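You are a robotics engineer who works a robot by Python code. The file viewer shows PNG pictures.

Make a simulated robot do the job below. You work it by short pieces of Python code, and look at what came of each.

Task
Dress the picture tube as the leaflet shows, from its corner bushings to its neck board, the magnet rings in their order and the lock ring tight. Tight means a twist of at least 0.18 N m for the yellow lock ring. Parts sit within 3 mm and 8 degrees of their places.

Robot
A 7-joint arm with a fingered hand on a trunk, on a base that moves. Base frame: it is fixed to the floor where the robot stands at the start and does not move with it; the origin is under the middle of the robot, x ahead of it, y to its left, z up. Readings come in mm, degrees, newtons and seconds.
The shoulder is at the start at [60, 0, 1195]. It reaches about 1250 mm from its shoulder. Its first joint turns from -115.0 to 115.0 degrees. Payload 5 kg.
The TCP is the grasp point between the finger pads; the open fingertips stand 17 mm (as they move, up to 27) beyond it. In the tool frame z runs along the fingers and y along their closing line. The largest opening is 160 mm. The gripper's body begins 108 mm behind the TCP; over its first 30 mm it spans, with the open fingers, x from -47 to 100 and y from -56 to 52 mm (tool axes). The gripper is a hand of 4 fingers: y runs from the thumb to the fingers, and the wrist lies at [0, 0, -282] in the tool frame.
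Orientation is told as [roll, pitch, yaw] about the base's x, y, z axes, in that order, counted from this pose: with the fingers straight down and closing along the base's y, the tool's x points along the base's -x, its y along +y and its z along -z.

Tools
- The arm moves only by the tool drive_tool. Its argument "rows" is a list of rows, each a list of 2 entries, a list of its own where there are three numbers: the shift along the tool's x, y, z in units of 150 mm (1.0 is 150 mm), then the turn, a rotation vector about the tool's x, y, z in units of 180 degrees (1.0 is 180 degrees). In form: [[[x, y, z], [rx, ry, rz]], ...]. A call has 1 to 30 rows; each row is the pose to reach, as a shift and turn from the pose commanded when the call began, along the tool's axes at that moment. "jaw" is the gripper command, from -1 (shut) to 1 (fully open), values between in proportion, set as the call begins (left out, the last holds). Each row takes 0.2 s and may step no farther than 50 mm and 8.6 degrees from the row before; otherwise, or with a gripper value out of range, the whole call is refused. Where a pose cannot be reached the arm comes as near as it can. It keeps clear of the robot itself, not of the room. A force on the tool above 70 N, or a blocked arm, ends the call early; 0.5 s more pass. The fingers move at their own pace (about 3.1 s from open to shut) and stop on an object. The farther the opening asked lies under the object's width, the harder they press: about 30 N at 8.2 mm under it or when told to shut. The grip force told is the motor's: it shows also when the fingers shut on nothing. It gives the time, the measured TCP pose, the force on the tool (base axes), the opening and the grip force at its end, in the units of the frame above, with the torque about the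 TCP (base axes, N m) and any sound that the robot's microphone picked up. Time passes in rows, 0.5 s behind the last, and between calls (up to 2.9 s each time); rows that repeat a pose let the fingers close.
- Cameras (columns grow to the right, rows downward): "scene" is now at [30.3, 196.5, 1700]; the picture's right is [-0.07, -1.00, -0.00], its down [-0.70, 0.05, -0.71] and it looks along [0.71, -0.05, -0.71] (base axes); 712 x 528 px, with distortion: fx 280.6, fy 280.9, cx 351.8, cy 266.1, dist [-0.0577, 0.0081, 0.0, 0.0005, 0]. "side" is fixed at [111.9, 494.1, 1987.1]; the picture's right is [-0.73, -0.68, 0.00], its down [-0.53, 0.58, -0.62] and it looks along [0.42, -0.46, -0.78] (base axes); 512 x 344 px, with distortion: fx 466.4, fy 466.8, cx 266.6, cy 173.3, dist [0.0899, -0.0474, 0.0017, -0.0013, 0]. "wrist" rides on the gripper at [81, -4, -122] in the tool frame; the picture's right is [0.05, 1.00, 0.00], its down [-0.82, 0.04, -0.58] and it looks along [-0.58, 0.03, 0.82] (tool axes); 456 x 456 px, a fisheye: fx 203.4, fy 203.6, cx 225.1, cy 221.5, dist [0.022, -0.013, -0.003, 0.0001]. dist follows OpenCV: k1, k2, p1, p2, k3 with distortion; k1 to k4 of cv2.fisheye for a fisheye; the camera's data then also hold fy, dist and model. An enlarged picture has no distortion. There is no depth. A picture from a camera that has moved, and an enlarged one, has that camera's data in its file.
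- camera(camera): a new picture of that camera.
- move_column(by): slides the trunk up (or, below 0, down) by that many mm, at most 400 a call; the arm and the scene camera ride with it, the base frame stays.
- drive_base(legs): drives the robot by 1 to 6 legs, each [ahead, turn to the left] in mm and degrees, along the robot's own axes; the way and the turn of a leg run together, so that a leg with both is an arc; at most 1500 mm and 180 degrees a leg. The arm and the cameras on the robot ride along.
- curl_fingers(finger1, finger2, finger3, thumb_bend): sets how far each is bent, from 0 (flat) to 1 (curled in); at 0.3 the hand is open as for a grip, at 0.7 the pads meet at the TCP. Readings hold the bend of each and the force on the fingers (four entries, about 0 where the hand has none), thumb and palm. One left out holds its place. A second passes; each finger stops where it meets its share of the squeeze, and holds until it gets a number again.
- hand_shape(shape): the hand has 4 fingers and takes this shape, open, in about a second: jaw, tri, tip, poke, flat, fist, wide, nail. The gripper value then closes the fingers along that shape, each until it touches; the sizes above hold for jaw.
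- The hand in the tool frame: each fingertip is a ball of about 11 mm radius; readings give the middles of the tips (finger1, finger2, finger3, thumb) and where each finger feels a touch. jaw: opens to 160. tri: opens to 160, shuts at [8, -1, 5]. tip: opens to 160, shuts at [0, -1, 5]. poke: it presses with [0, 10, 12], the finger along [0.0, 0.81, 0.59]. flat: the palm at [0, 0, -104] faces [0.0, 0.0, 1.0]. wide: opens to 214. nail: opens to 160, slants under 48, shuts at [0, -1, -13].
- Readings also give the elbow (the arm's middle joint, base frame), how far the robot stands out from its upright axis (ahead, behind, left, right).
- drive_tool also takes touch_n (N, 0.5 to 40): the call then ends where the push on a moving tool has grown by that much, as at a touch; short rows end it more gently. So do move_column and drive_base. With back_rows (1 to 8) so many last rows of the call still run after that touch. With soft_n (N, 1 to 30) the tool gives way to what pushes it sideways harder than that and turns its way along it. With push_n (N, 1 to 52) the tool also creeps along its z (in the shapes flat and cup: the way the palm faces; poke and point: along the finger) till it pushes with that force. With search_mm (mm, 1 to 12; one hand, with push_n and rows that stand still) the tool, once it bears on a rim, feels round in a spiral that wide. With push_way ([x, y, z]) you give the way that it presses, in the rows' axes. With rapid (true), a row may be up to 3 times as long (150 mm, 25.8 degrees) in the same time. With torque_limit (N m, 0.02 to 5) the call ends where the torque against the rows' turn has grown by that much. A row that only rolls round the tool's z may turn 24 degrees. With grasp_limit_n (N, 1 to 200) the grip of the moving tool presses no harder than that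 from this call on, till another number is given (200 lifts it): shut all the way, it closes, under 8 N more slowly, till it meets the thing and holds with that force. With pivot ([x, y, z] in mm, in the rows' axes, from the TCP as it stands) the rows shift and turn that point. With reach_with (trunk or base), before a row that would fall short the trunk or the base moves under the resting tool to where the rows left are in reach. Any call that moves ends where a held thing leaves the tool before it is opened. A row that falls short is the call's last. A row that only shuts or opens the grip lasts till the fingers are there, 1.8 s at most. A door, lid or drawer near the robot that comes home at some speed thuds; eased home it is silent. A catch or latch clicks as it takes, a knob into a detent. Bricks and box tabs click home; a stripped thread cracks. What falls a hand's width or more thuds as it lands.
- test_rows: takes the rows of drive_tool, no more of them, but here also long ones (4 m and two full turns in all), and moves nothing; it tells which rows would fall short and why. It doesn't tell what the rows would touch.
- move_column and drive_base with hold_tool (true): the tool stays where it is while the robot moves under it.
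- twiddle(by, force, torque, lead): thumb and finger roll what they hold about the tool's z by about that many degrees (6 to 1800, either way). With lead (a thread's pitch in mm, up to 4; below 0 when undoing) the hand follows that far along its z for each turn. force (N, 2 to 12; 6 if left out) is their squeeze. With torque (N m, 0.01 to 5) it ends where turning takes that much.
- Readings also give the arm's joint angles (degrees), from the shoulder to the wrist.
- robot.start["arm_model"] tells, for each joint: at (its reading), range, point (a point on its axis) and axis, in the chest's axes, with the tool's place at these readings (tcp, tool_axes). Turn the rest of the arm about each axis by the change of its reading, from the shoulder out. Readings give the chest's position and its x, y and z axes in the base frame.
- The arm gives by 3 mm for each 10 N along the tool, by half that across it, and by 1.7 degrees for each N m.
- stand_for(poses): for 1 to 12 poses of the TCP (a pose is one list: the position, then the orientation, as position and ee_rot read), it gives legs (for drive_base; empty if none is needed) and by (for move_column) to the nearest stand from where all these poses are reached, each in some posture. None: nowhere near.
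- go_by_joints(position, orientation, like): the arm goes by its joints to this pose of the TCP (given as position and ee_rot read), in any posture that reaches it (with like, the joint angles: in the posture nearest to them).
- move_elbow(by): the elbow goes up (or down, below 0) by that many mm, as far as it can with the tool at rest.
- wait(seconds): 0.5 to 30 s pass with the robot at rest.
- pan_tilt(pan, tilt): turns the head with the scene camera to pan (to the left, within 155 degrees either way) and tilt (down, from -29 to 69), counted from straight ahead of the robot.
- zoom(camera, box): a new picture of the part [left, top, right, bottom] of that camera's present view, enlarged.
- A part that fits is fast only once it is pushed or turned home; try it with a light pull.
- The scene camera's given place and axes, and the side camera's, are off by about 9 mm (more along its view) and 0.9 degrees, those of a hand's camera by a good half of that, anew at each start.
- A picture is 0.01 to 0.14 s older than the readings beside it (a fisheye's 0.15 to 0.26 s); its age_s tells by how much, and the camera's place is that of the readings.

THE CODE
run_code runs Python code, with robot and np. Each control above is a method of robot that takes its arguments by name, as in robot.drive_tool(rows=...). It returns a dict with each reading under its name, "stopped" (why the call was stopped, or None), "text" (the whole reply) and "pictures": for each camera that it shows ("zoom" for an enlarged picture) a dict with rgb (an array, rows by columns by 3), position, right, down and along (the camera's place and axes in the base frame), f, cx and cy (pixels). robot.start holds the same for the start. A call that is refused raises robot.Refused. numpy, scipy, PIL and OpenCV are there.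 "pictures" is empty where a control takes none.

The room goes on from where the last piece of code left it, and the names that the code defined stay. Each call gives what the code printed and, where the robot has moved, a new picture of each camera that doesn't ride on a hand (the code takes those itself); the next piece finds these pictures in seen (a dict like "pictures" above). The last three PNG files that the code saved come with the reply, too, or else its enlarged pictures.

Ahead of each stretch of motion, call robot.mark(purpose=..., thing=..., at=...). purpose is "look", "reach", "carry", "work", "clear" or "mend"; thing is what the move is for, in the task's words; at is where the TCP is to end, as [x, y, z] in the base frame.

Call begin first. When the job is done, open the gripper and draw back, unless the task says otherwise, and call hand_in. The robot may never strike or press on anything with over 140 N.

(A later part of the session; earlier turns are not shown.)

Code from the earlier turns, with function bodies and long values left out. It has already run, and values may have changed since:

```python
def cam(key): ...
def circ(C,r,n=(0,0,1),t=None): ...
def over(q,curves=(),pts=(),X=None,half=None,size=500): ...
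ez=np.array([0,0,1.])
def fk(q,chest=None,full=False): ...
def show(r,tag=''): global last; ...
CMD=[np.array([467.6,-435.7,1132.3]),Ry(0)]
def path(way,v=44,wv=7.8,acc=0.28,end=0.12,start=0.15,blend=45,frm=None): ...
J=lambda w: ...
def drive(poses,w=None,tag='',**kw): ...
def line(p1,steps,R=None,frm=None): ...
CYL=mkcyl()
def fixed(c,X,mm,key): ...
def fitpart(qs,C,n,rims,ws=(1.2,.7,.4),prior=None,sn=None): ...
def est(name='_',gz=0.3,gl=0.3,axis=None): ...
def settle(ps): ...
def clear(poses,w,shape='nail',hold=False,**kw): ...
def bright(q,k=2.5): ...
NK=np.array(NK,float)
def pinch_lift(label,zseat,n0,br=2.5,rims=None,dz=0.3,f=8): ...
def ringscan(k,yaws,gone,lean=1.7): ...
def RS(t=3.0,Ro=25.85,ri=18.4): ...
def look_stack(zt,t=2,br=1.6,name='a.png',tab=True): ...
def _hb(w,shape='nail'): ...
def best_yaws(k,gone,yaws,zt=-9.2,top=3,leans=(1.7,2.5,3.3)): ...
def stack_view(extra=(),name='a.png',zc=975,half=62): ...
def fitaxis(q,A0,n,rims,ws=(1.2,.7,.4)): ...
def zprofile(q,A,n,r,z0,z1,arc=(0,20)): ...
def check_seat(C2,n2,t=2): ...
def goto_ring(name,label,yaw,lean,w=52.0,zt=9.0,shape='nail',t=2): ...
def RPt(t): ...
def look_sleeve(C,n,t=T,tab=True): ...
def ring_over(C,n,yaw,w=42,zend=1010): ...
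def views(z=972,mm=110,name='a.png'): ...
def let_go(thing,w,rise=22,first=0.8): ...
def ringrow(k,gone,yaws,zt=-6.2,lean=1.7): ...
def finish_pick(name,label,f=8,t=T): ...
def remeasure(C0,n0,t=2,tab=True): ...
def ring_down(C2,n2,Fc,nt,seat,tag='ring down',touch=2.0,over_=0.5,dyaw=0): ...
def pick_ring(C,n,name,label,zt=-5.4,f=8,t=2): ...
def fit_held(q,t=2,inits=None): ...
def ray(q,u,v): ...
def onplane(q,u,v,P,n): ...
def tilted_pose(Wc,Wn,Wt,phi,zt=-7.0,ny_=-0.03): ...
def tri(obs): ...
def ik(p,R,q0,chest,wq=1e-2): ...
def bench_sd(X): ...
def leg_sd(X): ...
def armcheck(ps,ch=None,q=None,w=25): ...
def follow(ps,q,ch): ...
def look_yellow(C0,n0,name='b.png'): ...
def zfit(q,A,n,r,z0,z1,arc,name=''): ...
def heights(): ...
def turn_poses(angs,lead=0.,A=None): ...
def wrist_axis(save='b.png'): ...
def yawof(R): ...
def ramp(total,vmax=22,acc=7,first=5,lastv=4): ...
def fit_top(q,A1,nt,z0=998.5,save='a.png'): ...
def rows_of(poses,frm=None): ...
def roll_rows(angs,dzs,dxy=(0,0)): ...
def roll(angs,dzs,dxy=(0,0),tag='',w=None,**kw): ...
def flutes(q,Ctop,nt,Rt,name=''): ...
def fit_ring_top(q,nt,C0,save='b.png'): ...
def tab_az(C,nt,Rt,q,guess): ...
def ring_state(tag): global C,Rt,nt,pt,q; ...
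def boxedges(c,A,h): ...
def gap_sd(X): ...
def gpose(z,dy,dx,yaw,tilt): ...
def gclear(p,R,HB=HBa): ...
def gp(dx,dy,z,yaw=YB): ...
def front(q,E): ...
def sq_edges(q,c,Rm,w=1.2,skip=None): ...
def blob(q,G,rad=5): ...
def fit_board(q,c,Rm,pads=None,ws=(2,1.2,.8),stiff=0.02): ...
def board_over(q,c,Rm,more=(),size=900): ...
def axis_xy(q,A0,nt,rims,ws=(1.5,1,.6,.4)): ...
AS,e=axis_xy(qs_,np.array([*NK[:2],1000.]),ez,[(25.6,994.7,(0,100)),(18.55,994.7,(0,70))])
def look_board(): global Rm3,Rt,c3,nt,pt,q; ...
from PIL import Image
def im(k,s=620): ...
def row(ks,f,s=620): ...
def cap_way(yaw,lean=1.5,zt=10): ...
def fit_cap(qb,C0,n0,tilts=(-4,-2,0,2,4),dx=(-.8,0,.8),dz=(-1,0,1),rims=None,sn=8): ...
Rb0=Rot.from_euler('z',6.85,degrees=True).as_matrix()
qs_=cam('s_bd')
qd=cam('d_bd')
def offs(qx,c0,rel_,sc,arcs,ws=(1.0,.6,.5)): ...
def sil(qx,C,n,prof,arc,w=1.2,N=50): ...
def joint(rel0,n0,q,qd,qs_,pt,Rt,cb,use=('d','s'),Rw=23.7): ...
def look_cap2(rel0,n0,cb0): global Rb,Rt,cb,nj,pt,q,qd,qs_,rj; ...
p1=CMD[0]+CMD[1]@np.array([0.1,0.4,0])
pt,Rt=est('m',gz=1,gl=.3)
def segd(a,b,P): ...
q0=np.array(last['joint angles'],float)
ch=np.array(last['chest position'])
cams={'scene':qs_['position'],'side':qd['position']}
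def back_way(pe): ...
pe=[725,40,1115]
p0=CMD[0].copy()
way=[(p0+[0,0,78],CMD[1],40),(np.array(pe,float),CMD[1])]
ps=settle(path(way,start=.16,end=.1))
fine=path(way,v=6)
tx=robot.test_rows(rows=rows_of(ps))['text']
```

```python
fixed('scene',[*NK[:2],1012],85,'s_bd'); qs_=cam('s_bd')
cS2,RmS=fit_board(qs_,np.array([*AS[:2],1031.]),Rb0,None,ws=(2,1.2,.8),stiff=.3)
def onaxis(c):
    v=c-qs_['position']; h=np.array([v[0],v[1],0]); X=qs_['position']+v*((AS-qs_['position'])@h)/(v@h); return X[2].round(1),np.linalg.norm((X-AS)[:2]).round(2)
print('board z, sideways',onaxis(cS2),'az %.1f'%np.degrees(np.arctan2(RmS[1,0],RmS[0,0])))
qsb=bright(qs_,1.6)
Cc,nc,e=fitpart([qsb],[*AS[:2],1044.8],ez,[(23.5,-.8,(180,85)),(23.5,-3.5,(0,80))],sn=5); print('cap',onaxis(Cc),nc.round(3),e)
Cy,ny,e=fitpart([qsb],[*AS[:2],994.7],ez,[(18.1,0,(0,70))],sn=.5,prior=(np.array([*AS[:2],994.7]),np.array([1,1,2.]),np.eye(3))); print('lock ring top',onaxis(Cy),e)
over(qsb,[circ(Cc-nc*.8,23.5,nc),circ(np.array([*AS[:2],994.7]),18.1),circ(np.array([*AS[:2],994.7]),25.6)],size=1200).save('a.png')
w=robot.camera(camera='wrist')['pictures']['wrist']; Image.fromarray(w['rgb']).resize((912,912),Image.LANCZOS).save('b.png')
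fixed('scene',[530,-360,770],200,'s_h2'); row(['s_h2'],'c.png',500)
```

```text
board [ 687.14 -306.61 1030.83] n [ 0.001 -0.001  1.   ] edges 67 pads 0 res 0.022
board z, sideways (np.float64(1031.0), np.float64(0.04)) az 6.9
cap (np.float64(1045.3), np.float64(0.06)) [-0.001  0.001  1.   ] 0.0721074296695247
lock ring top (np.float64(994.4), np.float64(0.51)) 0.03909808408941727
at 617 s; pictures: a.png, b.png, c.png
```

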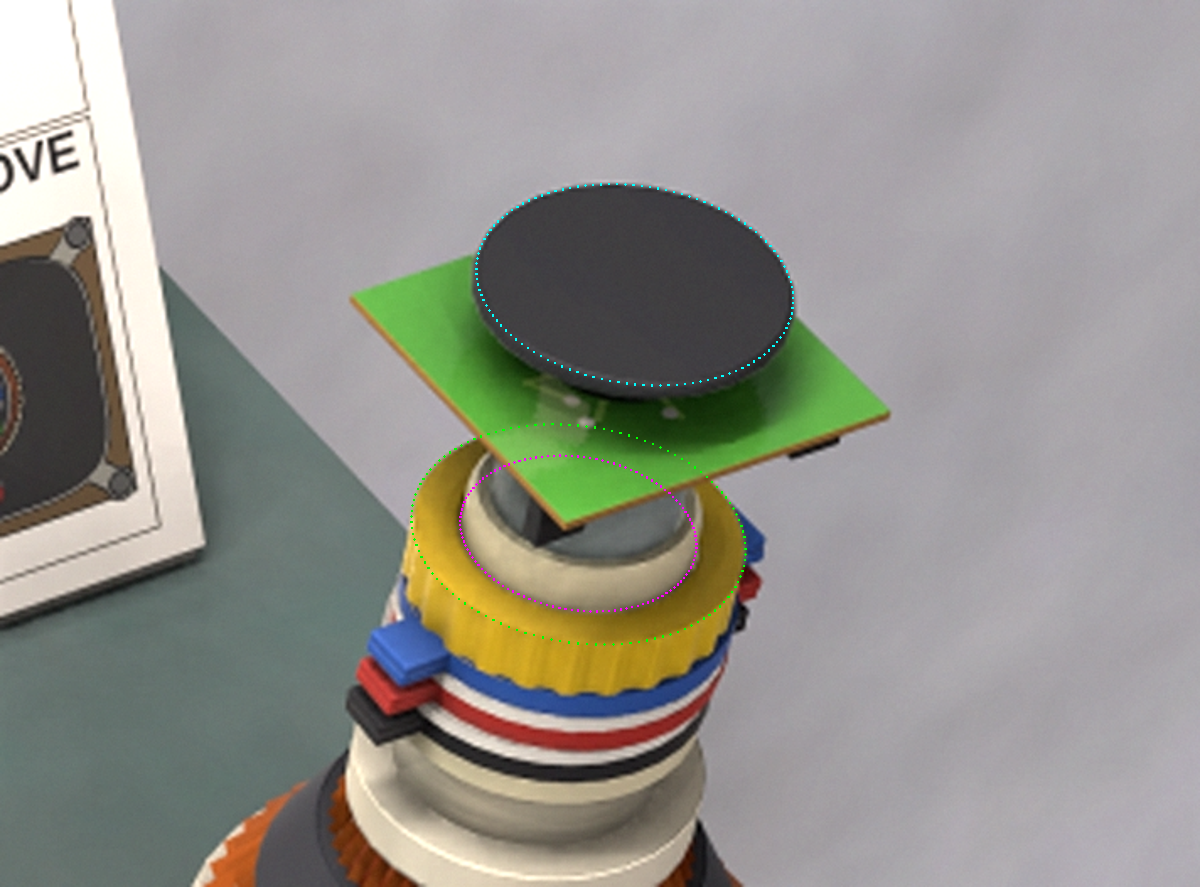

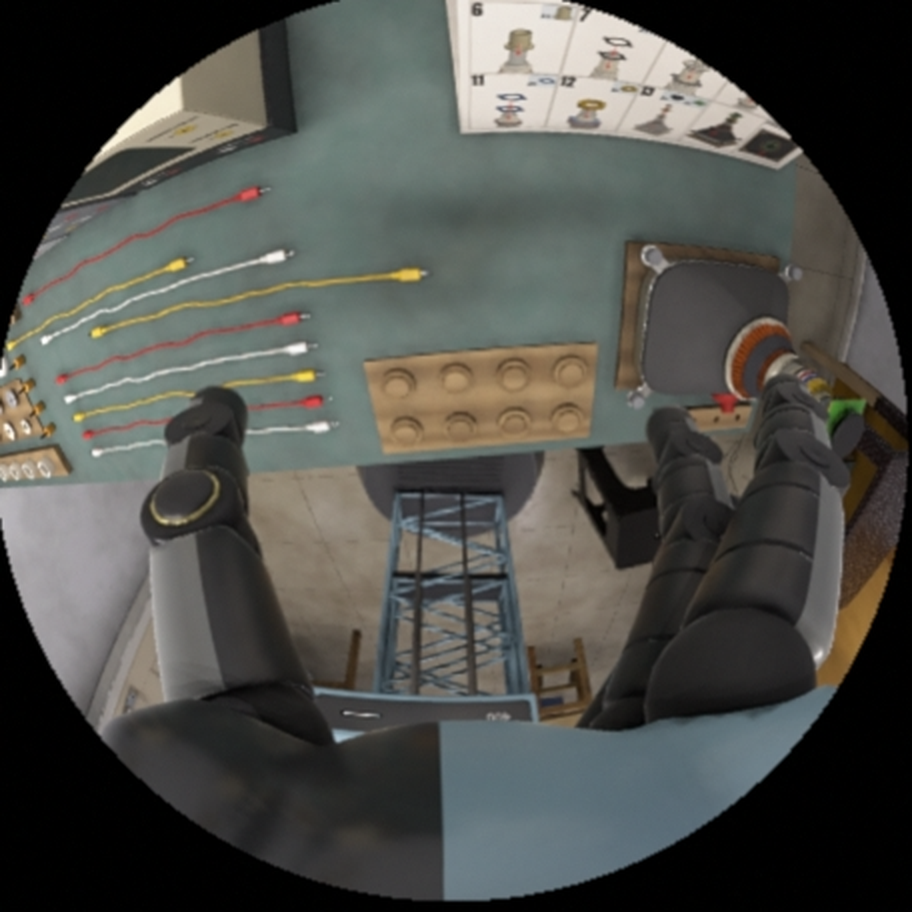

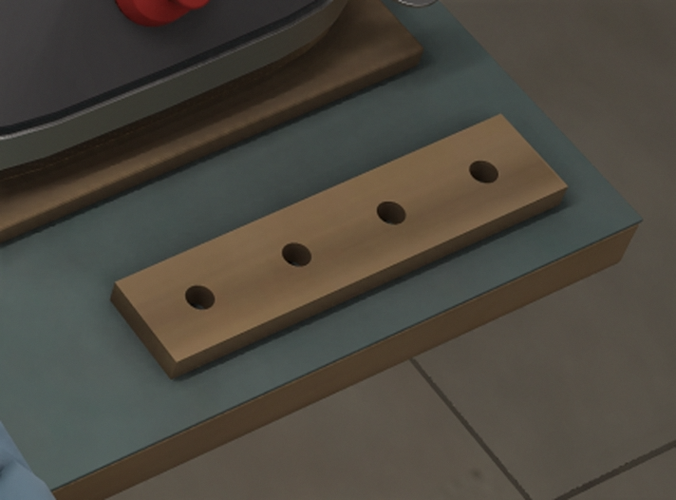

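Request:
hand_in()

```text
Handed in.
```

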